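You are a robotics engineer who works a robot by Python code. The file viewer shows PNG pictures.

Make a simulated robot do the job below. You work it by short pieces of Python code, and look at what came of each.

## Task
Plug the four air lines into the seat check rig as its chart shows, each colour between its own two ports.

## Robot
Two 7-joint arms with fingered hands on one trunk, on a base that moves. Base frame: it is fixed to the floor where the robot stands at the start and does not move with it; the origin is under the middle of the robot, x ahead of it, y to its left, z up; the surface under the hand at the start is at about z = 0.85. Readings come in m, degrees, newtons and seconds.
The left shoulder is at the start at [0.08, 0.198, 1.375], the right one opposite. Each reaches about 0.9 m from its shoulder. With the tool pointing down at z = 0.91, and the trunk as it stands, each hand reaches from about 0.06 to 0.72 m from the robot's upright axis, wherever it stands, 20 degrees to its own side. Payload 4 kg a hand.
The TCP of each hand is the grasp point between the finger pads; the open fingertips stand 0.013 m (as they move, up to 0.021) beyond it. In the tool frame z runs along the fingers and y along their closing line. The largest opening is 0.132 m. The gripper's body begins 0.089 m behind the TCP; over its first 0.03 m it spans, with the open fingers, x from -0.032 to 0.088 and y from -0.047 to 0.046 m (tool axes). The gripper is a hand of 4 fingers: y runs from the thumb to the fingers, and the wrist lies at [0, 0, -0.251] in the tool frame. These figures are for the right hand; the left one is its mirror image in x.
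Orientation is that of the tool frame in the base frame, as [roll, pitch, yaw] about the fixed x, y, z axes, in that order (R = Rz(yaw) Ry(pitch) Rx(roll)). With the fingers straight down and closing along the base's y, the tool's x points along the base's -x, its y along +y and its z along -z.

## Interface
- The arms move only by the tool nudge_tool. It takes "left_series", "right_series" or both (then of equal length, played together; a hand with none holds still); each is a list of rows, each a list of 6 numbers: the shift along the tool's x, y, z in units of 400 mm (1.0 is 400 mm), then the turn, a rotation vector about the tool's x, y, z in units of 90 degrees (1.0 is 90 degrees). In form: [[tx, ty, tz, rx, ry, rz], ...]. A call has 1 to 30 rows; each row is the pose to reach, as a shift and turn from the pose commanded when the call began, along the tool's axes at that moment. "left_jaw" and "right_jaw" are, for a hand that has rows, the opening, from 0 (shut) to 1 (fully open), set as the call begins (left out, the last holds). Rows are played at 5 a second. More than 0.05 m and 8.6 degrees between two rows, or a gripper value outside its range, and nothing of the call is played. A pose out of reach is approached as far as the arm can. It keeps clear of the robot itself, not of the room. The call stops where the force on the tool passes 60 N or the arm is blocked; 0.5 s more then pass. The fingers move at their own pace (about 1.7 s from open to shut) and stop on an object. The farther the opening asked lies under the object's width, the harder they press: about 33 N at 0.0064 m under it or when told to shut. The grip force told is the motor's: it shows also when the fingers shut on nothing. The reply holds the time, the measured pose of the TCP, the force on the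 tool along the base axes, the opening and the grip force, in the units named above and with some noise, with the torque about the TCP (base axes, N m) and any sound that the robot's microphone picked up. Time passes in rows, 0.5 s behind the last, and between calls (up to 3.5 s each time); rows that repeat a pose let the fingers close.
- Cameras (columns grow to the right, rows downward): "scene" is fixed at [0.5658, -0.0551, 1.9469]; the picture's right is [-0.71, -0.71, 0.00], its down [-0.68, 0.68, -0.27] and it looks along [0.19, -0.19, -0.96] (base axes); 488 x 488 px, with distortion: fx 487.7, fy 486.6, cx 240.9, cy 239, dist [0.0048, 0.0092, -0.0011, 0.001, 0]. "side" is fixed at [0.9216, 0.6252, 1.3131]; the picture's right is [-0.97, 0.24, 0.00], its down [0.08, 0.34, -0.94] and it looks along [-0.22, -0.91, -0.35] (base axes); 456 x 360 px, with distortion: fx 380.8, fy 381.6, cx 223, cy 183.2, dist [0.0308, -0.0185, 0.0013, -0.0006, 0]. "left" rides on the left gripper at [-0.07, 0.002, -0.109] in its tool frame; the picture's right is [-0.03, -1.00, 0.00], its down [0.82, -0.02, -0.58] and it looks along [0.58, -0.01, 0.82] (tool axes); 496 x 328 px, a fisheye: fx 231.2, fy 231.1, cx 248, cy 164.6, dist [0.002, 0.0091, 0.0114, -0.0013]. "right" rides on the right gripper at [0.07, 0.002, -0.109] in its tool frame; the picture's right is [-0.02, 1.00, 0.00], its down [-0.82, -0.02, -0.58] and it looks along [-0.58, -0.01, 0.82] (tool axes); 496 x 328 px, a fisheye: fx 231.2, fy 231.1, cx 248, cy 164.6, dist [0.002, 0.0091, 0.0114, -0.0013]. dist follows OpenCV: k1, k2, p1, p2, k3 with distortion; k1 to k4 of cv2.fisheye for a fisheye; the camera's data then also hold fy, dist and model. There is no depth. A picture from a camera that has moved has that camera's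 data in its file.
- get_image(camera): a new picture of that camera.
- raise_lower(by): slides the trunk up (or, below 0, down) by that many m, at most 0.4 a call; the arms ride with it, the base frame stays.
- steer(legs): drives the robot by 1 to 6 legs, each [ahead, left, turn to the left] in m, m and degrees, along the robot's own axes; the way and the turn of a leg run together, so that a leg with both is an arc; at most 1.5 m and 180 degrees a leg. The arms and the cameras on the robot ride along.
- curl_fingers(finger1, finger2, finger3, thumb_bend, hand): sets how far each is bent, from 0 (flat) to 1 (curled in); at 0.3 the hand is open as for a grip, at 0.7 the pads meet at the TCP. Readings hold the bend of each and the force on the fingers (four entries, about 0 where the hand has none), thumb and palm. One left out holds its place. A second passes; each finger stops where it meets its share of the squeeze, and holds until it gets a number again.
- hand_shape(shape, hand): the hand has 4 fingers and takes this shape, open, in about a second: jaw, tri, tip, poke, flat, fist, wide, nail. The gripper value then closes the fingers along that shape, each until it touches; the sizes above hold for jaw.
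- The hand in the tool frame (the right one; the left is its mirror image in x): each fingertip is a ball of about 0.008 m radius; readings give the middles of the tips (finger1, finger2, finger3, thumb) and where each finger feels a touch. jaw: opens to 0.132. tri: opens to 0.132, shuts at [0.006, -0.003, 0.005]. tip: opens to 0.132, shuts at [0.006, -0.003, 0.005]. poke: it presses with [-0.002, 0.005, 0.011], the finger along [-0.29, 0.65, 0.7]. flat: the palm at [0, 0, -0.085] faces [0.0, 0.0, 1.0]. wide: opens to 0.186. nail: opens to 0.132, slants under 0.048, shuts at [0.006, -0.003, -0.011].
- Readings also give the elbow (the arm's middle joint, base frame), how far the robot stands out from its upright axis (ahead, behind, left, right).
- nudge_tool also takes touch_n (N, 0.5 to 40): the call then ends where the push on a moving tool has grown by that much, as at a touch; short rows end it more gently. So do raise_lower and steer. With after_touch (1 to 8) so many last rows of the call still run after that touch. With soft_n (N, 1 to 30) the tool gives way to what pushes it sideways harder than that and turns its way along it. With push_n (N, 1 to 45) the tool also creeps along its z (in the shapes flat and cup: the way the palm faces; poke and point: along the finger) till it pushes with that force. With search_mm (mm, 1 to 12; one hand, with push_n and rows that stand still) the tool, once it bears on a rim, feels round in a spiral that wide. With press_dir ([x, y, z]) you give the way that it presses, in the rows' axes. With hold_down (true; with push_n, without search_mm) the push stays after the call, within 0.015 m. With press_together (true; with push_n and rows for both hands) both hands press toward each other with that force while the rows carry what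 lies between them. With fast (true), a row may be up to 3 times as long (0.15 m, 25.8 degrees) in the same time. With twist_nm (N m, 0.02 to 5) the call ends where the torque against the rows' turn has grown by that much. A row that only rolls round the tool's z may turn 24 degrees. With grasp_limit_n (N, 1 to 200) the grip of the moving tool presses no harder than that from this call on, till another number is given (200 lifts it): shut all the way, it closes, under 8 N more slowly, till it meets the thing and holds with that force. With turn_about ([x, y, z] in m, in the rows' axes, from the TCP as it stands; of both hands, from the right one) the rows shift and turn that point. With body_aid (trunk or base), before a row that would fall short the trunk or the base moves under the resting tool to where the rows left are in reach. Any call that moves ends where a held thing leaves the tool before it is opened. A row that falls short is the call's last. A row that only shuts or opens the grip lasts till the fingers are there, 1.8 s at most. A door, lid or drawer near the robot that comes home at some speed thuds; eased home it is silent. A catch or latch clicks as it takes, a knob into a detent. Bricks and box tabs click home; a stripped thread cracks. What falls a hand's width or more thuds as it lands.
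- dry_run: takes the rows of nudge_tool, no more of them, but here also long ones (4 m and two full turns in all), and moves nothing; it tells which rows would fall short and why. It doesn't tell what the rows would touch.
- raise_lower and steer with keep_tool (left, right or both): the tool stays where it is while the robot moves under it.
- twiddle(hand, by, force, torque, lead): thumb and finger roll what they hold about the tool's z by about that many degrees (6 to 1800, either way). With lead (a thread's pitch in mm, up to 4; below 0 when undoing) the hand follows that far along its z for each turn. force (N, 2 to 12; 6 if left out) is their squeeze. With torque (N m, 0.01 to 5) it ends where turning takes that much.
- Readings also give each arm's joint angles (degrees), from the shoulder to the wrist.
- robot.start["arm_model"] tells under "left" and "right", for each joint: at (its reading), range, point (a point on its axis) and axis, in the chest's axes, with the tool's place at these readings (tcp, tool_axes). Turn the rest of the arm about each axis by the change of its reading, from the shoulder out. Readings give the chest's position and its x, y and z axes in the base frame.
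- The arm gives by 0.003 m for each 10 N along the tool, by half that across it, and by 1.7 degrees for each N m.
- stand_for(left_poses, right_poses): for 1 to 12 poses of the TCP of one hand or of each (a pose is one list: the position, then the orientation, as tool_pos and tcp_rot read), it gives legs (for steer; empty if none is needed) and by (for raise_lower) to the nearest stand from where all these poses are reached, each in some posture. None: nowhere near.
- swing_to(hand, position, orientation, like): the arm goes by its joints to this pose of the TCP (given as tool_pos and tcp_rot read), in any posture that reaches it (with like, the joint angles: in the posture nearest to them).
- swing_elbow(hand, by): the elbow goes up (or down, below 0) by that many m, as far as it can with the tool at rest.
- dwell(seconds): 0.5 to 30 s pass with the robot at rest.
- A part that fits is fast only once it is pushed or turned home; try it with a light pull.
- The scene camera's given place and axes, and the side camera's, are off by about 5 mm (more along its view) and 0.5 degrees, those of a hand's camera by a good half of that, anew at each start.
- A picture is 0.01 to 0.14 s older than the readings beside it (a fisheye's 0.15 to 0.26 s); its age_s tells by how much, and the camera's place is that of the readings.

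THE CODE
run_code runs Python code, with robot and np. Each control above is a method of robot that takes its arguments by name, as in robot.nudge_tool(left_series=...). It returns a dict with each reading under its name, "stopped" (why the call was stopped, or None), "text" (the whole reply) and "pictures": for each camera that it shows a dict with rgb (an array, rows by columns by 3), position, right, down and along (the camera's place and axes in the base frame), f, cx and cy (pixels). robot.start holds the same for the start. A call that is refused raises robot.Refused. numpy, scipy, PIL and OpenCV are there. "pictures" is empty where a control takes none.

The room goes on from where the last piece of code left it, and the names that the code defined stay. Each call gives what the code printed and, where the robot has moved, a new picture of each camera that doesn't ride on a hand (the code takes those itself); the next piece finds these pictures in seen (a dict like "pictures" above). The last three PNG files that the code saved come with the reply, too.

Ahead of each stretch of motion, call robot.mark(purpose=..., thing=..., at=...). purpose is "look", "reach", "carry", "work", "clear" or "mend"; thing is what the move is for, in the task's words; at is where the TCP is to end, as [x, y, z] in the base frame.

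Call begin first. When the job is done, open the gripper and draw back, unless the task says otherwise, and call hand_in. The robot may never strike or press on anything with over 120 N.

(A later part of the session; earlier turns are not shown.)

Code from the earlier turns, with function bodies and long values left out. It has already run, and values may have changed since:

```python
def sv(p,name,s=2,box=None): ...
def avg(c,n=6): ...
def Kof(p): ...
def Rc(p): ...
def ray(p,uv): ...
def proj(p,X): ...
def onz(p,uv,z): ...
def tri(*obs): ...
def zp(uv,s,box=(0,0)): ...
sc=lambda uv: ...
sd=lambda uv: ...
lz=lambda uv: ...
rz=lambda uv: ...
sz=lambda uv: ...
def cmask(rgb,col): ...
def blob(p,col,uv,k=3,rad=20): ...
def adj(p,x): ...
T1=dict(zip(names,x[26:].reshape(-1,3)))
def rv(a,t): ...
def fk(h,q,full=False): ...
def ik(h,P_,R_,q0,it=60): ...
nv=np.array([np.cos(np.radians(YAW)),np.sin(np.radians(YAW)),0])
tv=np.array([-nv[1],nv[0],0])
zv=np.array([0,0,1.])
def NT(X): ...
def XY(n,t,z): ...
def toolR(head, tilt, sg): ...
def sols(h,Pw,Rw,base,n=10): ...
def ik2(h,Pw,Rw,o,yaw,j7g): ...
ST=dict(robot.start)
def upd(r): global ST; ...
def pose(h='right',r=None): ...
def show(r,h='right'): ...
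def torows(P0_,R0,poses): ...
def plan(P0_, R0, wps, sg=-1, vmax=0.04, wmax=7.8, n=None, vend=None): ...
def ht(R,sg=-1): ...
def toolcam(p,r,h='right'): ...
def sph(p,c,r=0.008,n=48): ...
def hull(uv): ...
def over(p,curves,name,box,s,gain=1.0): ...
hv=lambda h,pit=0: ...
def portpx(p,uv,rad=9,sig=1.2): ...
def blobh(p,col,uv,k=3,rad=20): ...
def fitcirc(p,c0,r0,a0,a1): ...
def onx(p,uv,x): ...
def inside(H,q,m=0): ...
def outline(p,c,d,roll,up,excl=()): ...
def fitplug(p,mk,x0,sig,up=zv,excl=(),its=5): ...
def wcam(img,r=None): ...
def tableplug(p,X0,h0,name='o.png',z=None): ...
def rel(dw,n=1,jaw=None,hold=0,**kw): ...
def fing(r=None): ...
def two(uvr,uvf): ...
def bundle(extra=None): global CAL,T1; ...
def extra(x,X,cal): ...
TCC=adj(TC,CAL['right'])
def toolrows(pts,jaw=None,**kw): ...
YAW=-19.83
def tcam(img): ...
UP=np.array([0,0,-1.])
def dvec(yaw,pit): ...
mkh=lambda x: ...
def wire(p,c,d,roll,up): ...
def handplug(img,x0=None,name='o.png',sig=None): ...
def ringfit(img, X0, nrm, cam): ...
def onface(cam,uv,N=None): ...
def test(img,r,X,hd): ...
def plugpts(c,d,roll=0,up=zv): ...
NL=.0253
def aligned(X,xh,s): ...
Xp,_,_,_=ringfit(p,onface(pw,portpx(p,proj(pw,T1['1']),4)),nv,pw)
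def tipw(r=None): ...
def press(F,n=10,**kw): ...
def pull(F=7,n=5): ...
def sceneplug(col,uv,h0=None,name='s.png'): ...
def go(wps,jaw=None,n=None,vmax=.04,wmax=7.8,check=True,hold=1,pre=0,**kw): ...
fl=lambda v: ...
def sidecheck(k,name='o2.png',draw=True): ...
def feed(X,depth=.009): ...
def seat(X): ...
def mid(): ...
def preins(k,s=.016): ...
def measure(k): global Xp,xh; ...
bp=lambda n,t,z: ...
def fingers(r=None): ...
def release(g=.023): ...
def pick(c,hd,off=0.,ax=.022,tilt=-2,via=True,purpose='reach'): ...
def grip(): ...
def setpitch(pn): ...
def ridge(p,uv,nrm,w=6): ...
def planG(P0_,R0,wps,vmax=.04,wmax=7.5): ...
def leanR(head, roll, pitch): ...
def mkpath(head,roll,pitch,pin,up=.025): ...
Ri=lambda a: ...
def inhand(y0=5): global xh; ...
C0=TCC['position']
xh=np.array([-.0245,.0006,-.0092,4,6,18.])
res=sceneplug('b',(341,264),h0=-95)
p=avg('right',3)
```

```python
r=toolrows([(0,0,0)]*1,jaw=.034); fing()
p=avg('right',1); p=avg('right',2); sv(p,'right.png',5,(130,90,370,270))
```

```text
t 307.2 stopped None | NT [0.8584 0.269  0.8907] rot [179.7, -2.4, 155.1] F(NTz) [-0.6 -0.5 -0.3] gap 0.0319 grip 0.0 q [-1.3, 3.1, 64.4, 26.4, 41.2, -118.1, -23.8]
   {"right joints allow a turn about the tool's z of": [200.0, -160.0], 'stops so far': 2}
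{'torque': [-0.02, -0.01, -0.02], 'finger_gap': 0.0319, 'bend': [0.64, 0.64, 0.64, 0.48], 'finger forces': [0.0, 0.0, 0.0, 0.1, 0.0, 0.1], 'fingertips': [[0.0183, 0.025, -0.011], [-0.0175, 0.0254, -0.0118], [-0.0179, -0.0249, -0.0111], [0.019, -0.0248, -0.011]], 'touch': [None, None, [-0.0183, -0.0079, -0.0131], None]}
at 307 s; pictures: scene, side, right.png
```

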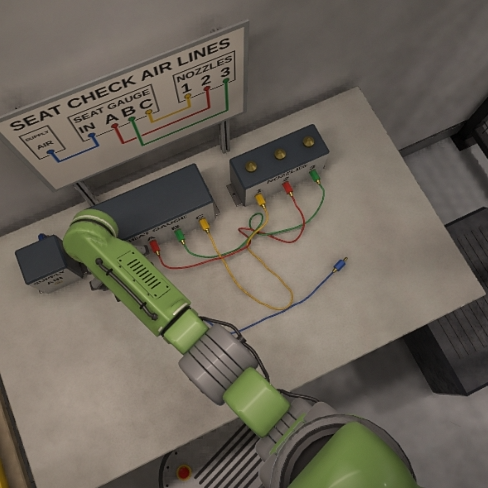

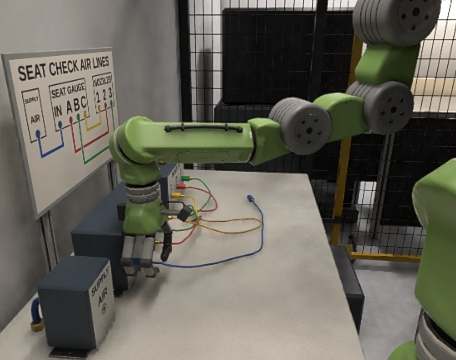

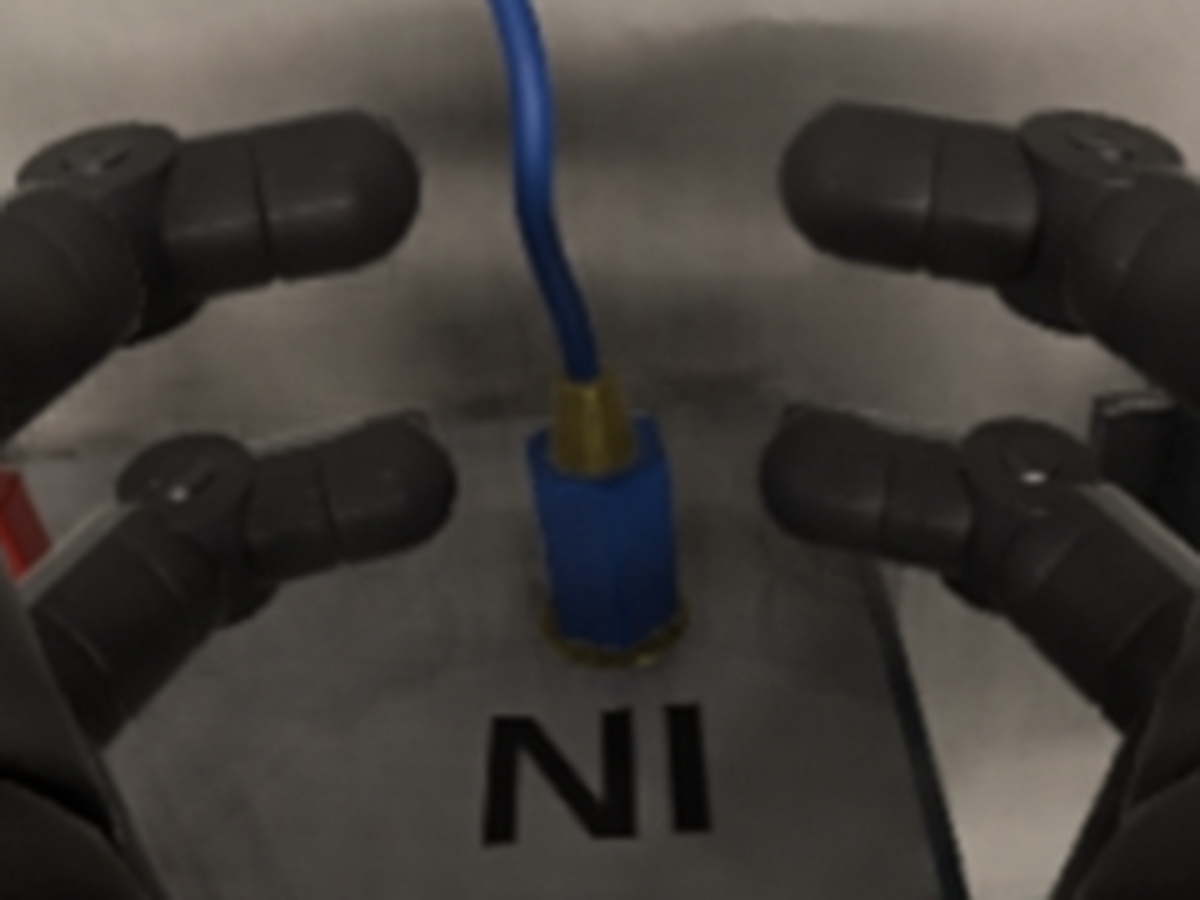

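```python
c,hd=res; hd-=360
P_,R_=pose(); h0,t0=ht(R_)
G=c-.022*hv(hd); G[2]=.880
THING='second plug of the blue air line'
robot.mark(purpose='reach',thing=THING,at=fl(G))
r=go([(P_+.03*zv-.006*nv,h0,t0),(XY(.825,.19,.95),h0-10,-1),(XY(.77,.03,.955),h0-35,-1),(XY(.71,-.10,.935),hd+14,-2),(G+.02*zv-.004*hv(hd),hd+4,-2),(G,hd,-2)],jaw=.026)
if r['stopped'] is None:
    p=avg('right',3); c,hd=tableplug(wcam(p),c,hd,z=.857); sv(p,'right.png',2)
```

```text
17 rows t 310.0 stopped stopped in row 12 (right hand): the arm was blocked (upper arm on the robot's body); the commanded pose is now the measured one | NT [ 0.736  -0.0435  0.9474] rot [179.2, -1.8, 111.1] F(NTz) [-0.2 -0.1  0.3] gap 0.0247 grip 0.2 q [43.7, -40.8, 95.5, 49.7, 51.2, -133.9, -14.8]
   {"right joints allow a turn about the tool's z of": [180.0, -180.0], 'the right upper arm leant on something, up to 45 N': '', 'hardest press of base, trunk or arm so far': '32 N', 'stops so far': 3, 'stopped in row 12 (right hand)': "the arm was blocked (upper arm on the robot's body); the commanded pose is now the measured one"}
at 310 s; hardest press of base, trunk or arm so far: 32 N; pictures: scene, side
```

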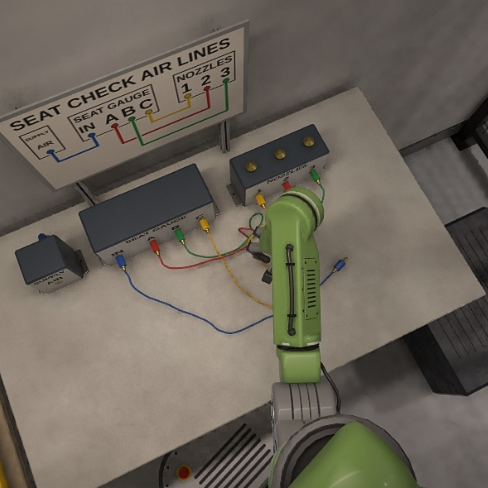

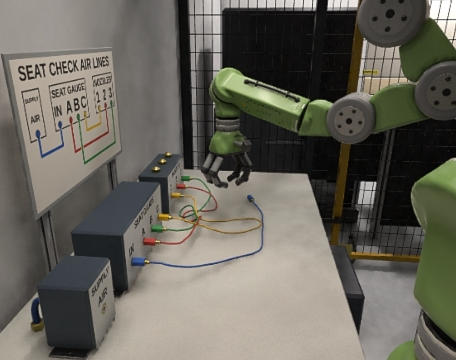

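```python
print(r['text'][-900:])
def clear(q):
    pts=fk('right',q,True)[2]; return pts[2].round(3), round(float(np.hypot(*pts[2][:2])),3)
for name,q in [('blocked',ST['right_joint angles']),('ok a',[67.3,-49.5,77.5,72.9,44.4,-128.1,-84.8]),('ok b',[77.6,-45.8,84.9,56.9,42.5,-120.7,-15.0]),('ok c',[67.1,-27.3,82.9,40.7,42.4,-120.8,-4.3]),('IN',[-1.3,3.1,64.4,26.4,41.2,-118.1,-23.8])]:
    print(name,clear(q))
cp=np.array(ST['chest position']); print(cp)
def trace(A,q):
    for p_,R__ in A:
        q,er=ik('right',p_-cp,R__,q); print(NT(p_).round(3),q.round(),clear(q)[1])
    return q
P_,R_=pose(); h0,t0=ht(R_)
wp=[(XY(.745,-.085,.932),h0-8,-2),(XY(.71,-.14,.912),hd+5,-2),(G,hd,-2)]
A=plan(P_,R_,wp,vmax=.03); qq=trace(A,np.array(ST['right_joint angles']))
print(robot.dry_run(right_series=torows(P_,R_,A))['text'])
```

```text
shape: nail
right_bend: [0.68, 0.68, 0.68, 0.51]
right_finger forces: [0.0, 0.0, 0.1, 0.1, 0.0, 0.0]
right_fingertips: [[0.0184, 0.021, -0.0113], [-0.018, 0.0203, -0.0103], [-0.0174, -0.0211, -0.0116], [0.0184, -0.0207, -0.0104]]
right_joint angles: [43.7, -40.8, 95.5, 49.7, 51.2, -133.9, -14.8]
right_elbow: [0.4574, -0.0889, 1.1601]
right joints allow a turn about the tool's z of: [180.0, -180.0]
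the right upper arm leant on something, up to 45 N
trunk travel left (down, up): [-0.763, 0.077]
robot x, y, heading: [0.3422, 0.1384, 0.0]
stands out: [0.484, 0.275, 0.426, 0.496]
chest position: [0.3412, 0.1416, 1.3537]
chest axes: [[1.0, -0.0001, -0.0013], [0.0001, 1.0, -0.0001], [0.0013, 0.0001, 1.0]]
hardest press of base, trunk or arm so far: 32 N
stops so far: 3
stopped in row 12 (right hand): the arm was blocked (upper arm on the robot's body); the commanded pose is now the measured one
blocked (array([-0.002, -0.12 , -0.127]), 0.12)
ok a (array([ 0.028, -0.078, -0.109]), 0.083)
ok b (array([ 0.052, -0.079, -0.117]), 0.094)
ok c (array([ 0.048, -0.125, -0.149]), 0.134)
IN (array([ 0.087, -0.196, -0.167]), 0.214)
[0.3412 0.1416 1.3537]
[ 0.739 -0.052  0.944] [  45.  -38.   94.   48.   51. -133.  -15.] 0.125
[ 0.743 -0.071  0.938] [  47.  -33.   91.   45.   50. -132.  -14.] 0.13
[ 0.743 -0.098  0.927] [  51.  -29.   88.   43.   48. -130.  -14.] 0.136
[ 0.728 -0.123  0.92 ] [  55.  -28.   86.   43.   48. -129.  -16.] 0.135
[ 0.707 -0.142  0.91 ] [  59.  -30.   85.   44.   46. -127.  -18.] 0.13
[ 0.688 -0.152  0.895] [  62.  -31.   83.   46.   45. -125.  -20.] 0.125
[ 0.676 -0.157  0.885] [  64.  -32.   82.   47.   44. -123.  -21.] 0.122
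[ 0.671 -0.159  0.88 ] [  65.  -33.   82.   48.   43. -123.  -22.] 0.121
every row is in reach
right fingertips at the last pose, as now bent (base frame): [[0.597, -0.361, 0.893], [0.597, -0.397, 0.892], [0.555, -0.397, 0.892], [0.555, -0.36, 0.893]]
at 310 s; hardest press of base, trunk or arm so far: 32 N; pictures: scene, side
```

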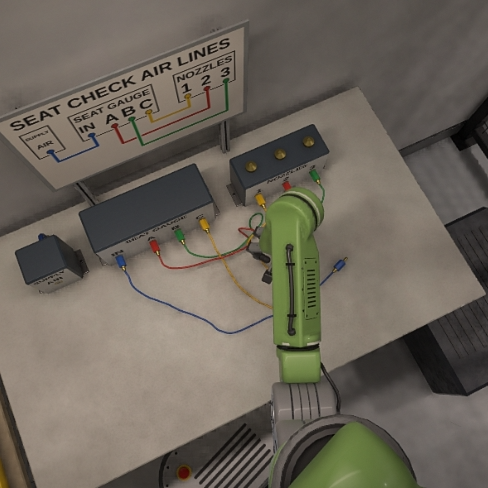

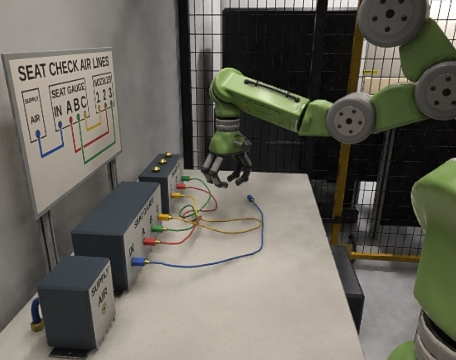

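```python
def trace(A,q,pr=True):
    out=[]
    for p_,R__ in A:
        q,er=ik('right',p_-cp,R__,q); j=fk('right',q,True)[2][2]; out.append(j[0])
        if pr: print(NT(p_).round(3),q.round(),j.round(3))
    return q,np.array(out).round(3)
wp=[(XY(.755,-.08,.932),h0-7,-2),(XY(.72,-.14,.912),hd+5,-2),(G,hd,-2)]
A=plan(P_,R_,wp,vmax=.03); qq,xs=trace(A,np.array(ST['right_joint angles']))
# the later carry
EA=T1['AIR']-.066*nv-.012*zv
wc=[(G+.005*zv,hd,-2),(XY(.74,-.12,.925),hd+14,-2),(XY(.805,.0,.945),hd+35,-2),(XY(.815,.16,.95),hd+55,-2),(XY(.80,.32,.935),-23,-2),(EA-.02*nv+.008*zv,YAW,-2),(EA,YAW,-2)]
Ac=plan(G,toolR(hd,-2,-1),wc); print(); _,xs=trace(Ac,qq)
```

```text
[ 0.741 -0.05   0.945] [  44.  -37.   94.   47.   51. -133.  -14.] [ 0.005 -0.125 -0.133]
[ 0.749 -0.065  0.938] [  46.  -32.   91.   44.   50. -132.  -14.] [ 0.015 -0.132 -0.142]
[ 0.756 -0.09   0.929] [  49.  -27.   87.   41.   48. -130.  -14.] [ 0.028 -0.14  -0.15 ]
[ 0.746 -0.114  0.922] [  52.  -25.   86.   41.   48. -129.  -15.] [ 0.034 -0.14  -0.152]
[ 0.729 -0.134  0.916] [  56.  -26.   85.   41.   47. -128.  -16.] [ 0.037 -0.136 -0.151]
[ 0.707 -0.145  0.905] [  59.  -29.   84.   44.   46. -126.  -18.] [ 0.037 -0.127 -0.147]
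[ 0.688 -0.153  0.892] [  62.  -31.   83.   46.   44. -124.  -20.] [ 0.037 -0.12  -0.144]
[ 0.676 -0.157  0.884] [  64.  -32.   82.   47.   44. -123.  -21.] [ 0.038 -0.116 -0.142]
[ 0.671 -0.159  0.88 ] [  65.  -33.   82.   48.   43. -123.  -22.] [ 0.039 -0.115 -0.141]

[ 0.672 -0.158  0.892] [  64.  -33.   84.   48.   44. -125.  -21.] [ 0.038 -0.114 -0.14 ]
[ 0.691 -0.149  0.907] [  61.  -32.   85.   46.   46. -127.  -20.] [ 0.035 -0.119 -0.143]
[ 0.723 -0.131  0.92 ] [  56.  -28.   86.   43.   47. -129.  -20.] [ 0.034 -0.132 -0.148]
[ 0.753 -0.108  0.929] [  51.  -24.   85.   41.   48. -131.  -20.] [ 0.034 -0.144 -0.153]
[ 0.775 -0.077  0.936] [  45.  -22.   86.   39.   49. -132.  -20.] [ 0.032 -0.151 -0.155]
[ 0.791 -0.043  0.941] [  40.  -22.   86.   39.   50. -133.  -19.] [ 0.029 -0.156 -0.155]
[ 0.803 -0.006  0.945] [  34.  -22.   87.   38.   50. -133.  -19.] [ 0.027 -0.161 -0.156]
[0.811 0.031 0.947] [  29.  -22.   87.   38.   50. -134.  -19.] [ 0.024 -0.167 -0.156]
[0.815 0.07  0.948] [  23.  -22.   87.   38.   50. -134.  -18.] [ 0.021 -0.172 -0.156]
[0.816 0.108 0.949] [  18.  -21.   87.   38.   50. -134.  -18.] [ 0.019 -0.177 -0.156]
[0.815 0.147 0.95 ] [  12.  -21.   87.   37.   50. -134.  -17.] [ 0.02  -0.184 -0.157]
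[0.813 0.185 0.95 ] [   7.  -19.   87.   36.   50. -133.  -15.] [ 0.024 -0.19  -0.159]
[0.809 0.224 0.947] [   2.  -17.   85.   34.   50. -132.  -14.] [ 0.029 -0.195 -0.16 ]
[0.804 0.262 0.944] [  -3.  -14.   83.   33.   49. -131.  -13.] [ 0.037 -0.199 -0.163]
[0.801 0.3   0.938] [  -8.  -10.   80.   31.   48. -129.  -11.] [ 0.049 -0.2   -0.165]
[0.8   0.338 0.931] [ -12.   -4.   75.   28.   46. -126.  -11.] [ 0.067 -0.199 -0.167]
[0.799 0.374 0.917] [ -16.    3.   68.   26.   44. -122.  -11.] [ 0.086 -0.194 -0.167]
[0.806 0.402 0.899] [ -18.   11.   59.   23.   41. -117.  -13.] [ 0.108 -0.187 -0.164]
[0.824 0.408 0.889] [ -17.   17.   52.   21.   39. -113.  -16.] [ 0.126 -0.181 -0.16 ]
[0.832 0.407 0.886] [ -17.   20.   50.   21.   38. -112.  -17.] [ 0.132 -0.18  -0.157]
at 310 s; hardest press of base, trunk or arm so far: 32 N; pictures: none, as the robot has not moved
```

```python
robot.mark(purpose='reach',thing=THING,at=fl(G))
r=go(wp,vmax=.03)
if r['stopped'] is None:
    p=avg('right',3); c,hd=tableplug(wcam(p),c,hd,z=.857); sv(p,'right.png',2)
```

```text
10 rows t 312.2 stopped None | NT [ 0.6692 -0.1605  0.8812] rot [180.0, -2.1, 90.3] F(NTz) [-0.6  0.2 -0.3] gap 0.0247 grip 0.0 q [65.0, -33.7, 83.3, 47.3, 43.2, -122.4, -22.8]
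   {"right joints allow a turn about the tool's z of": [200.0, -180.0], 'the right upper arm leant on something, up to 11 N': '', 'hardest press of base, trunk or arm so far': '32 N', 'stops so far': 3}
plug [ 0.6748 -0.1767  0.857 ] head -90.2 sd [0.     0.0001 0.1713] 104 0.28
at 312 s; hardest press of base, trunk or arm so far: 32 N; pictures: scene, side, o.png, right.png
```

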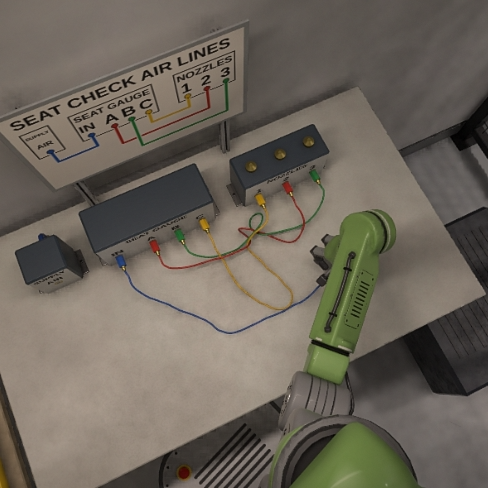

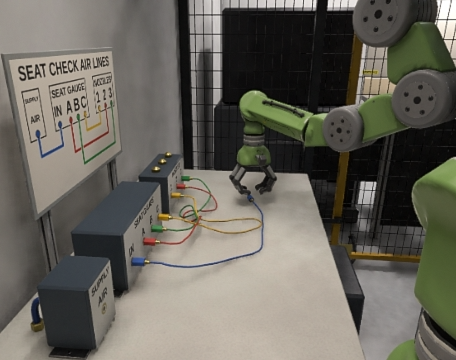

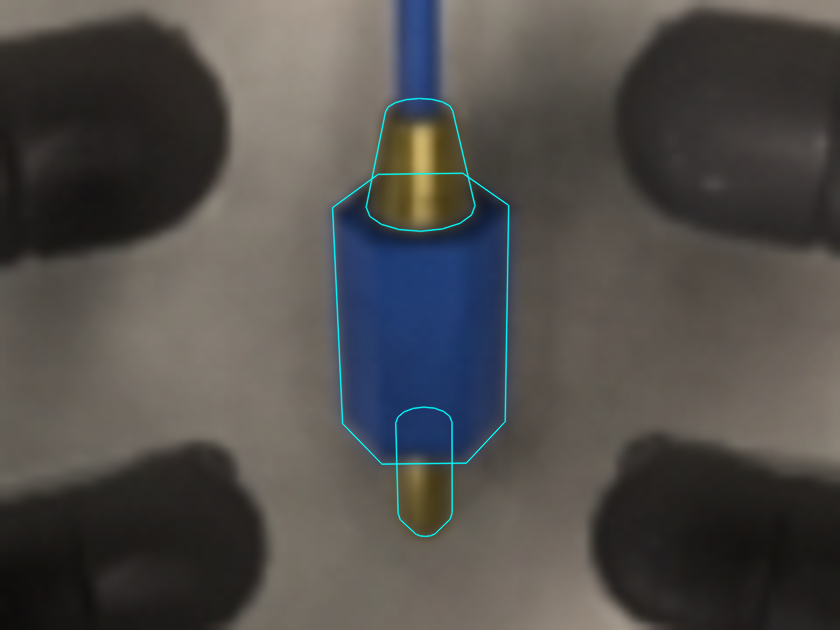

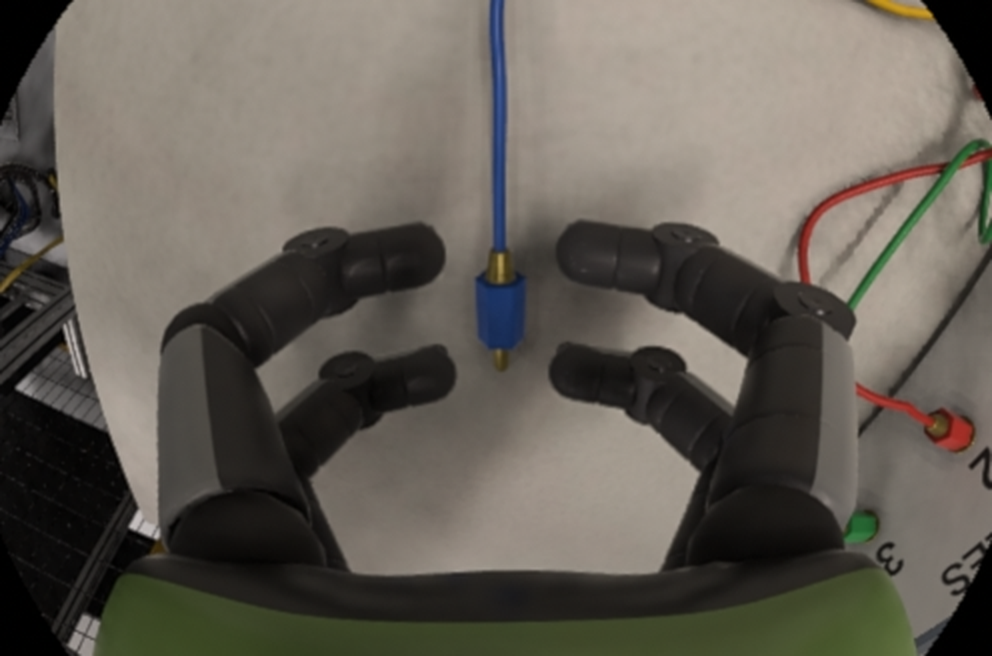

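```python
r=pick(c,hd,tilt=-2)
r=toolrows([(0,0,0)]*4,jaw=.005,push_n=4,grasp_limit_n=5); fing()
r=toolrows([(0,0,0)]*5,jaw=.005,push_n=3,grasp_limit_n=200); fing()
def inhand2():
    global xh
    p=avg('right',4); tp=np.array(ST['right_fingertips']); ex=[hull(sph(TCC,t,.008)) for t in tp[1:3]]; res=[]
    for pit in (2,14):
      for roll in (-18,0,18,36):
        x,sd_,n,e=fitplug(tcam(p),mkh,np.array([-.0235,tp[1:3,1].mean(),-.0105,0,pit,roll]),np.array([.003,.002,.001,6,10,15]),up=UP,excl=ex,its=7); res.append((e/np.sqrt(n)/n**.5,x,n,e))
    res.sort(key=lambda v:v[0]); xh=res[0][1]
    for v in res[:3]: print(v[1],v[2],round(v[3],2))
    over(p,wire(tcam(p),*mkh(xh),UP),'o.png',(218,145,288,250),10,2.); sv(p,'right.png',2); return p
p=inhand2()
```

```text
5 rows t 313.4 stopped None | NT [ 0.6686 -0.1558  0.8503] rot [-179.9, -2.1, 89.8] F(NTz) [ 0.2 -0.3  0.4] gap 0.0247 grip 0.0 q [64.5, -32.8, 78.4, 47.5, 39.9, -116.6, -25.3]
   {"right joints allow a turn about the tool's z of": [200.0, -160.0], 'hardest press of base, trunk or arm so far': '32 N', 'stops so far': 3}
t 314.4 stopped None | NT [ 0.669  -0.1563  0.8479] rot [-180.0, -1.7, 89.8] F(NTz) [-0.1 -1.6  2.1] gap 0.026 grip 0.1 q [64.4, -32.7, 77.8, 47.7, 39.3, -115.8, -25.6]
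   {"right joints allow a turn about the tool's z of": [200.0, -160.0], 'hardest press of base, trunk or arm so far': '32 N', 'stops so far': 3}
{'torque': [-0.08, 0.02, 0.05], 'finger_gap': 0.026, 'bend': [0.68, 0.68, 0.68, 0.52], 'finger forces': [0.0, 1.7, 1.5, 0.0, 0.0, 0.0], 'fingertips': [[0.0184, 0.021, -0.0113], [-0.0183, 0.0206, -0.0116], [-0.0186, -0.0213, -0.0116], [0.0184, -0.0207, -0.0104]], 'touch': [None, [-0.0223, 0.0165, -0.0047], [-0.0221, -0.0161, -0.0032], None]}
t 320.2 stopped None | NT [ 0.6683 -0.1562  0.8466] rot [-179.9, -1.9, 89.9] F(NTz) [-0.2  0.2  1.9] gap 0.0145 grip 4.8 q [64.4, -32.7, 77.8, 47.6, 39.3, -115.8, -25.6]
   {"right joints allow a turn about the tool's z of": [200.0, -160.0], 'hardest press of base, trunk or arm so far': '32 N', 'stops so far': 3}
{'torque': [-0.1, 0.01, 0.0], 'finger_gap': 0.0145, 'bend': [0.74, 0.72, 0.72, 0.57], 'finger forces': [0.0, 4.2, 3.7, 0.1, 0.0, 0.0], 'fingertips': [[0.0175, 0.011, -0.0128], [-0.0181, 0.0152, -0.0116], [-0.0178, -0.0154, -0.0127], [0.0181, -0.0136, -0.0135]], 'touch': [None, [-0.0189, 0.0111, -0.0088], [-0.0181, -0.01, -0.0102], None]}
t 321.8 stopped None | NT [ 0.6685 -0.1557  0.8466] rot [-179.9, -1.5, 89.8] F(NTz) [ 0.9 -0.   5.7] gap 0.0053 grip 8.1 q [64.3, -32.7, 77.8, 47.8, 39.0, -115.6, -25.6]
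   {"right joints allow a turn about the tool's z of": [200.0, -160.0], 'hardest press of base, trunk or arm so far': '32 N', 'stops so far': 3}
{'torque': [-0.12, 0.06, -0.01], 'finger_gap': 0.0053, 'bend': [0.76, 0.74, 0.72, 0.87], 'finger forces': [0.1, 15.0, 20.8, 0.1, 0.0, 0.0], 'fingertips': [[0.0183, 0.0067, -0.0135], [-0.018, 0.0119, -0.0128], [-0.018, -0.0141, -0.0105], [0.0179, -0.0074, -0.0119]], 'touch': [None, [-0.0174, 0.0069, -0.014], [-0.0187, -0.0098, -0.0081], None]}
[-0.0239 -0.0005 -0.0088  0.3434  5.8704 20.3537] 71 0.31
[-0.0239 -0.0006 -0.0088  0.2927  5.8601 19.0475] 68 0.3
[-0.0239 -0.0005 -0.0088  0.3511  5.8563 20.5718] 70 0.31
at 322 s; hardest press of base, trunk or arm so far: 32 N; pictures: scene, side, o.png, right.png
```

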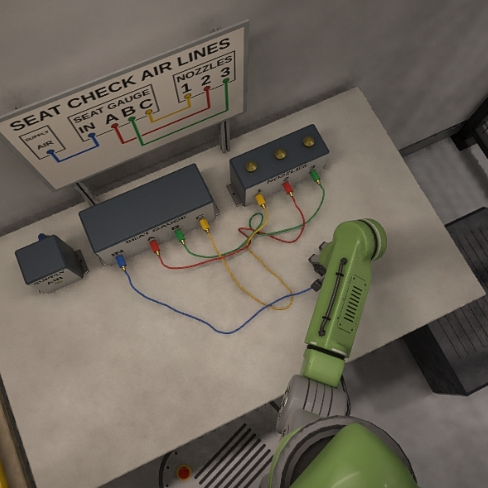

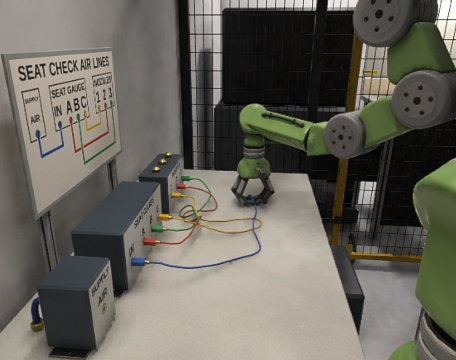

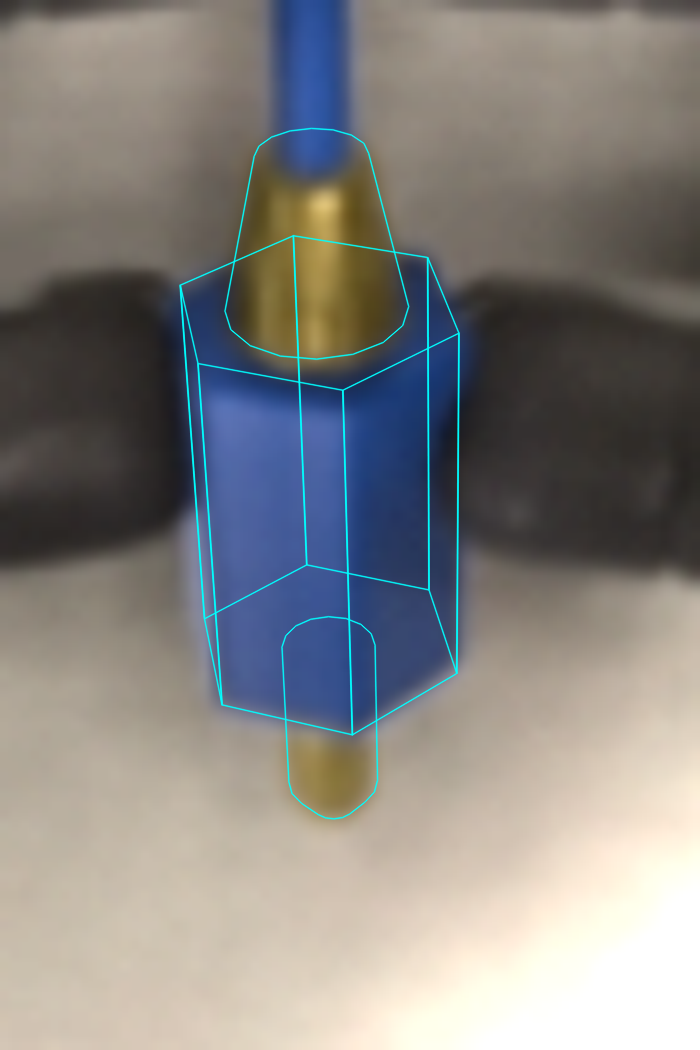

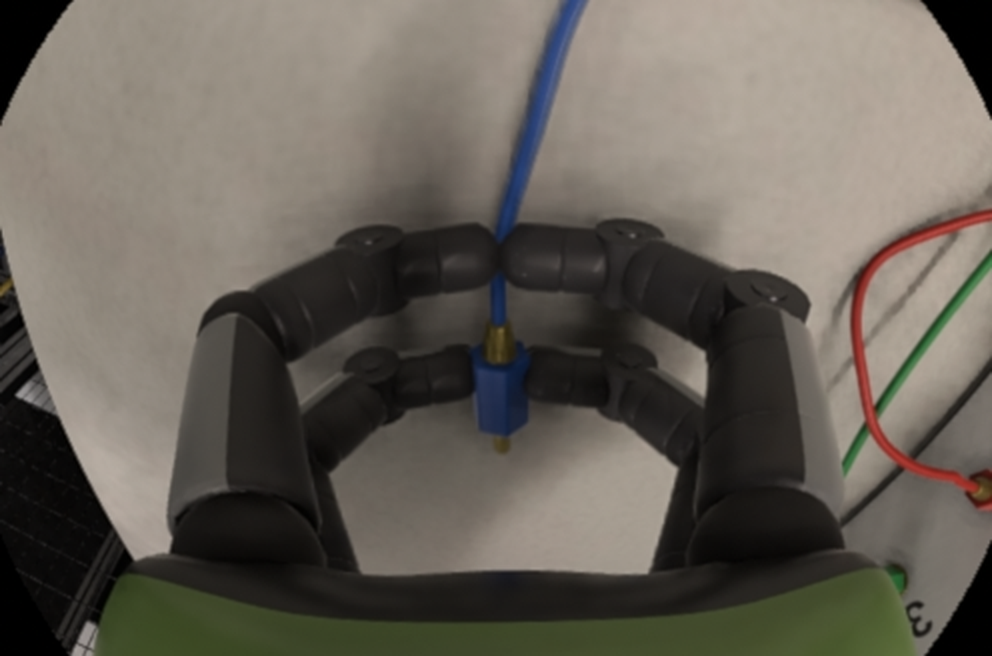

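```python
setpitch(2.5)
E,hE,tE=aligned(T1['AIR'],xh,.016); print(NT(E),hE,tE)
P_,R_=pose(); h0,t0=ht(R_); cp=np.array(ST['chest position'])
wc=[(P_+.02*zv,h0,-2),(XY(.73,-.125,.912),h0+13,-2),(XY(.805,-.01,.936),h0+35,-2),(XY(.822,.15,.938),h0+56,-2),(XY(.81,.31,.932),-23,-2),(E-.018*nv+.008*zv-.008*tv,hE,tE),(E,hE,tE)]
_,xs=trace(plan(P_,R_,wc,vmax=.036),np.array(ST['right_joint angles']),False); print(xs); assert xs.min()>.022
robot.mark(purpose='carry',thing=THING,at=fl(E))
r=go(wc,hold=2,vmax=.036); fing()
if r['stopped'] is None:
    p=inhand2(); pw=wcam(p)
    Xp,R0,n,e=ringfit(p,onface(pw,portpx(p,proj(pw,T1['AIR']),5)),nv,pw); X2=pw['position']+(Xp-pw['position'])*.00897/R0
    print('port',NT(Xp),'by ring size',NT(X2),round(R0,5),n,round(e,2),'tip',tipw())
    over(p,wire(tcam(p),*mkh(xh),UP)+[proj(pw,Xp)],'o.png',(200,145,310,275),7,1.8)
```

```text
[0.8326 0.4075 0.889 ] -20.173353795368364 -2.5
[0.038 0.036 0.034 0.034 0.034 0.032 0.031 0.029 0.028 0.026 0.025 0.026 0.028 0.032 0.038 0.047 0.059 0.073 0.09  0.11  0.127 0.135]
24 rows t 324.1 stopped stopped in row 8 (right hand): the held thing left the tool; the commanded pose is now the measured one | NT [ 0.7684 -0.0832  0.9248] rot [-179.6, -2.5, 112.9] F(NTz) [-0.6 -0.5 -0.5] gap 0.0064 grip 0.1 q [46.2, -24.2, 86.8, 38.2, 47.4, -129.7, -22.1]
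   {"right joints allow a turn about the tool's z of": [190.0, -170.0], 'hardest press of base, trunk or arm so far': '32 N', 'stops so far': 3, 'stopped in row 8 (right hand)': 'the held thing left the tool; the commanded pose is now the measured one'}
{'torque': [0.01, 0.0, -0.01], 'finger_gap': 0.0064, 'bend': [0.74, 0.72, 0.71, 0.59], 'finger forces': [0.0, 4.1, 4.1, 0.0, 0.0, 0.1], 'fingertips': [[0.0179, 0.0096, -0.0115], [-0.0175, 0.0126, -0.01], [-0.018, -0.0145, -0.0089], [0.0174, -0.01, -0.0109]], 'touch': [None, [-0.018, 0.0068, -0.0109], [-0.0192, -0.008, -0.0074], None]}
at 324 s; hardest press of base, trunk or arm so far: 32 N; pictures: scene, side
```

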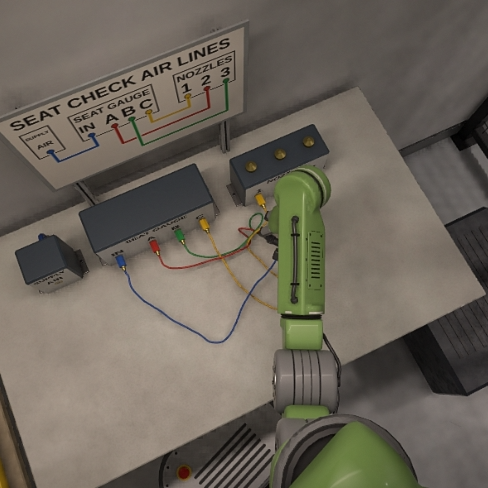

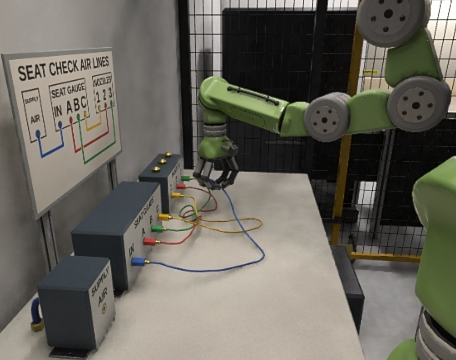

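```python
p=inhand2()
```

```text
[-0.0233 -0.0002 -0.0078 -0.3969  7.4092 17.5158] 67 0.23
[-0.0232 -0.0002 -0.0078 -0.3956  7.4718 17.594 ] 66 0.23
[-0.0233 -0.0002 -0.0078 -0.4111  7.4311 16.9146] 67 0.23
at 325 s; hardest press of base, trunk or arm so far: 32 N; pictures: o.png, right.png
```

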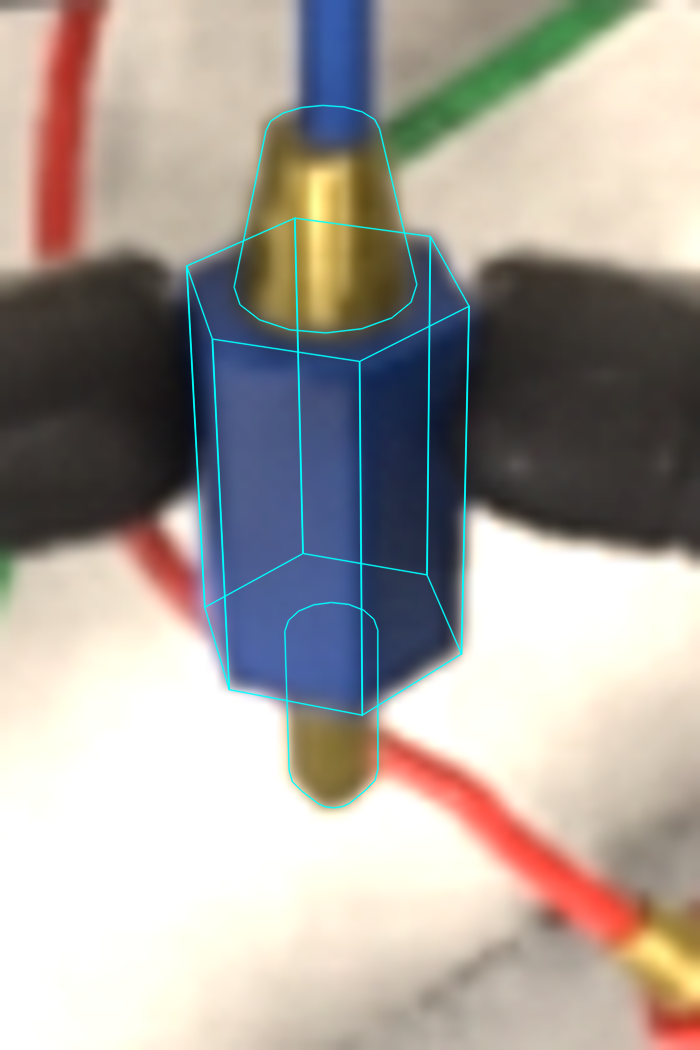

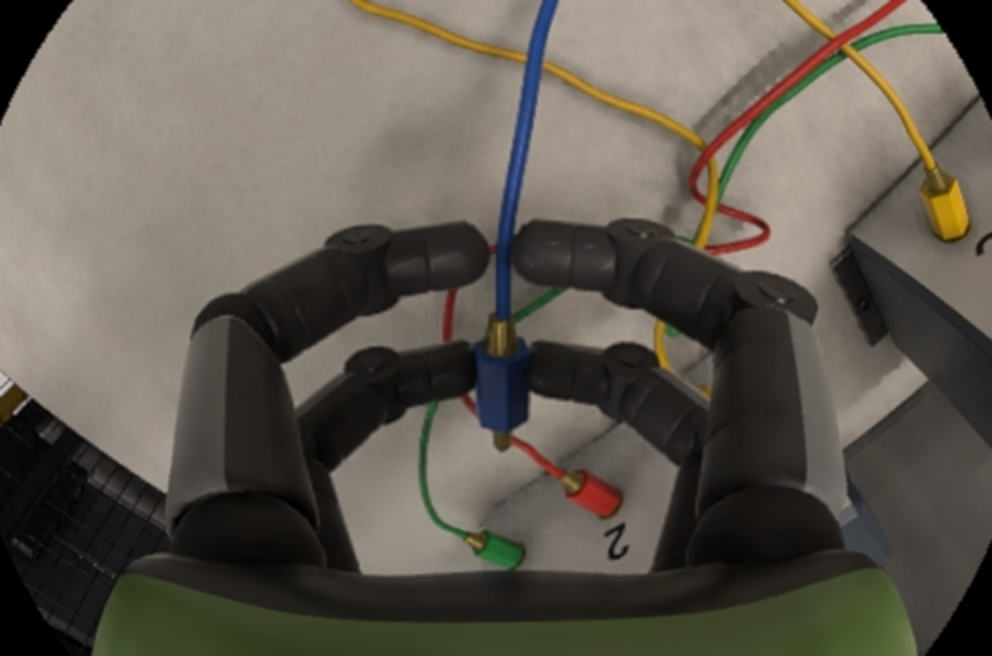

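```python
setpitch(4.)
E,hE,tE=aligned(T1['AIR'],xh,.016); print(NT(E),hE,tE); tE=max(tE,-3.)
P_,R_=pose(); h0,t0=ht(R_)
wc=[(XY(.805,-.01,.936),h0+12,-2),(XY(.822,.15,.938),h0+33,-2),(XY(.81,.31,.932),-23,-2),(E-.018*nv+.008*zv-.008*tv,hE,tE),(E,hE,tE)]
_,xs=trace(plan(P_,R_,wc,vmax=.036),np.array(ST['right_joint angles']),False); print(xs); assert xs.min()>.022
robot.mark(purpose='carry',thing=THING,at=fl(E))
r=go(wc,hold=2,vmax=.036); fing()
if r['stopped'] is None:
    p=inhand2(); pw=wcam(p)
    Xp,R0,n,e=ringfit(p,onface(pw,portpx(p,proj(pw,T1['AIR']),5)),nv,pw); X2=pw['position']+(Xp-pw['position'])*.00897/R0
    print('port',NT(Xp),'by ring size',NT(X2),round(R0,5),n,round(e,2),'tip',tipw())
    over(p,wire(tcam(p),*mkh(xh),UP)+[proj(pw,Xp)],'o.png',(200,145,310,275),7,1.8)
```

```text
[0.8331 0.4069 0.8906] -19.43308141820464 -4.0
[0.032 0.031 0.03  0.028 0.026 0.025 0.025 0.028 0.032 0.037 0.045 0.057 0.073 0.09  0.111 0.129 0.137]
19 rows t 329.3 stopped None | NT [0.8362 0.4065 0.8898] rot [180.0, -2.9, 160.2] F(NTz) [1.2 0.8 0.8] gap 0.0061 grip 0.1 q [-16.2, 20.8, 52.3, 16.2, 38.1, -111.6, -17.6]
   {"right joints allow a turn about the tool's z of": [190.0, -160.0], 'hardest press of base, trunk or arm so far': '32 N', 'stops so far': 3}
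{'torque': [0.01, 0.01, -0.01], 'finger_gap': 0.0061, 'bend': [0.74, 0.73, 0.73, 0.59], 'finger forces': [0.1, 18.5, 18.4, 0.0, 0.0, 0.0], 'fingertips': [[0.0179, 0.0096, -0.0115], [-0.0187, 0.0119, -0.0119], [-0.0181, -0.0117, -0.0106], [0.0174, -0.01, -0.0109]], 'touch': [None, [-0.018, 0.0078, -0.0113], [-0.018, -0.008, -0.0097], None]}
[-0.025   0.0003 -0.0073 -0.1465  9.6134 21.9843] 67 0.3
[-0.0251  0.0003 -0.0072 -0.1428  9.6731 21.7108] 64 0.3
[-0.025   0.0003 -0.0072 -0.1415  9.6822 21.6489] 63 0.3
port [0.8985 0.4051 0.8962] by ring size [0.8965 0.4052 0.8979] 0.00912 44 0.15 tip [0.8867 0.4068 0.8988]
at 330 s; hardest press of base, trunk or arm so far: 32 N; pictures: scene, side, right.png, o.png
```

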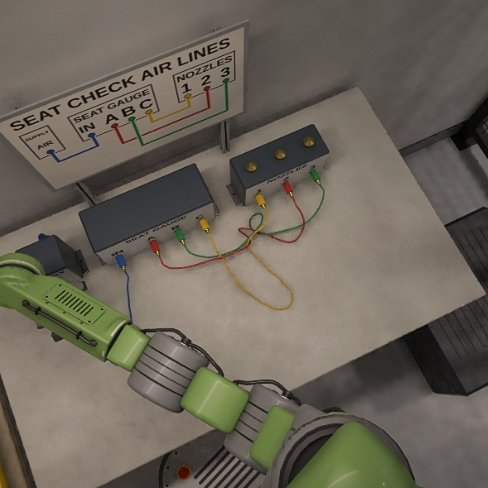

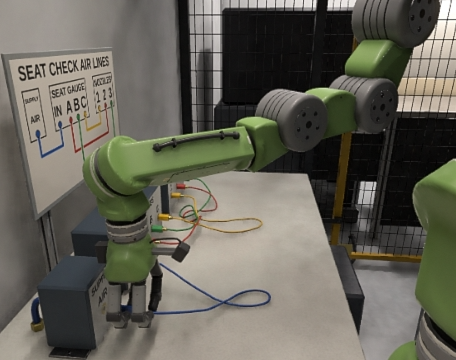

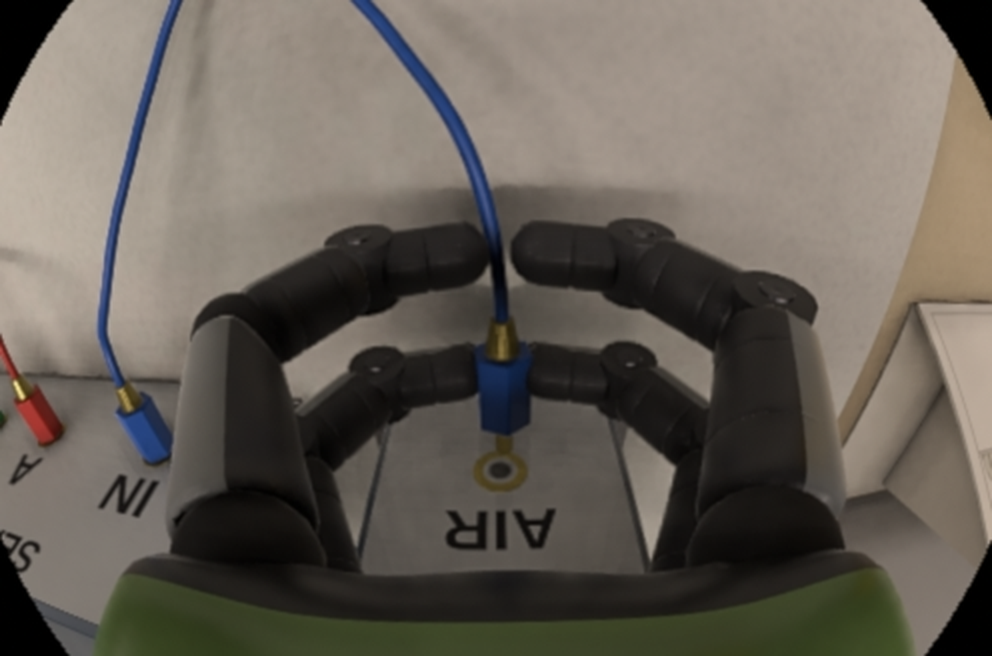

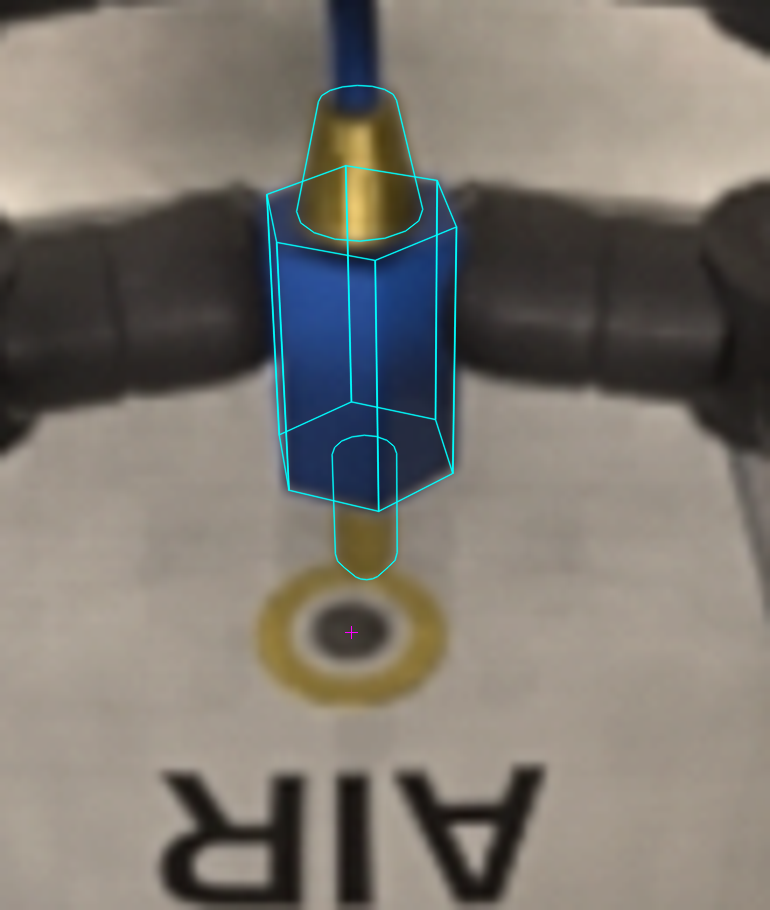

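```python
P_,R_=pose(); cor=-.0020*zv-.0016*tv
tipf=xh[:3]+NL*dvec(xh[3],xh[4]); tip=C0+.99*(tipf-C0); xh[4]=7.; xh[:3]=tip-NL*dvec(xh[3],xh[4]); Xp=(Xp+X2)/2
offs=[.002*nv+.4*cor,.0045*nv+.8*cor]+[(.007+.0024*i)*nv+cor for i in range(7)]
robot.mark(purpose='work',thing=THING,at=fl(P_+.025*nv+cor))
r=upd(robot.nudge_tool(right_series=torows(P_,R_,[(P_+o,R_) for o in offs]),touch_n=5)); show(r); fing()
d=tipw()[0]-Xp@nv; print('tip',tipw(),'depth',round(d,4))
p=avg('right',3); over(p,[],'a.png',(218,150,284,250),11,2.2)
```

```text
t 332.4 stopped stopped in row 9 (right hand): the force on the tool changed by as much as was asked; the commanded pose now lies on the row's line, as far along as the tool got | NT [0.8528 0.4061 0.8865] rot [180.0, -2.8, 160.1] F(NTz) [-2.1 -0.7 -0.2] gap 0.0056 grip 0.0 q [-15.1, 25.8, 47.0, 15.0, 36.9, -109.4, -19.8]
   {"right joints allow a turn about the tool's z of": [190.0, -160.0], 'hardest press of base, trunk or arm so far': '32 N', 'stops so far': 3, 'stopped in row 9 (right hand)': "the force on the tool changed by as much as was asked; the commanded pose now lies on the row's line, as far along as the tool got"}
{'torque': [-0.01, -0.07, 0.02], 'finger_gap': 0.0056, 'bend': [0.74, 0.73, 0.73, 0.59], 'finger forces': [0.1, 23.3, 23.7, 0.1, 0.0, 0.0], 'fingertips': [[0.0179, 0.0096, -0.0115], [-0.0187, 0.0119, -0.0119], [-0.0179, -0.0117, -0.0119], [0.0174, -0.01, -0.0109]], 'touch': [None, [-0.0173, 0.007, -0.0105], [-0.0196, -0.0084, -0.0095], None]}
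tip [0.9022 0.4063 0.8966] depth 0.0047
at 332 s; hardest press of base, trunk or arm so far: 32 N; pictures: scene, side, a.png
```

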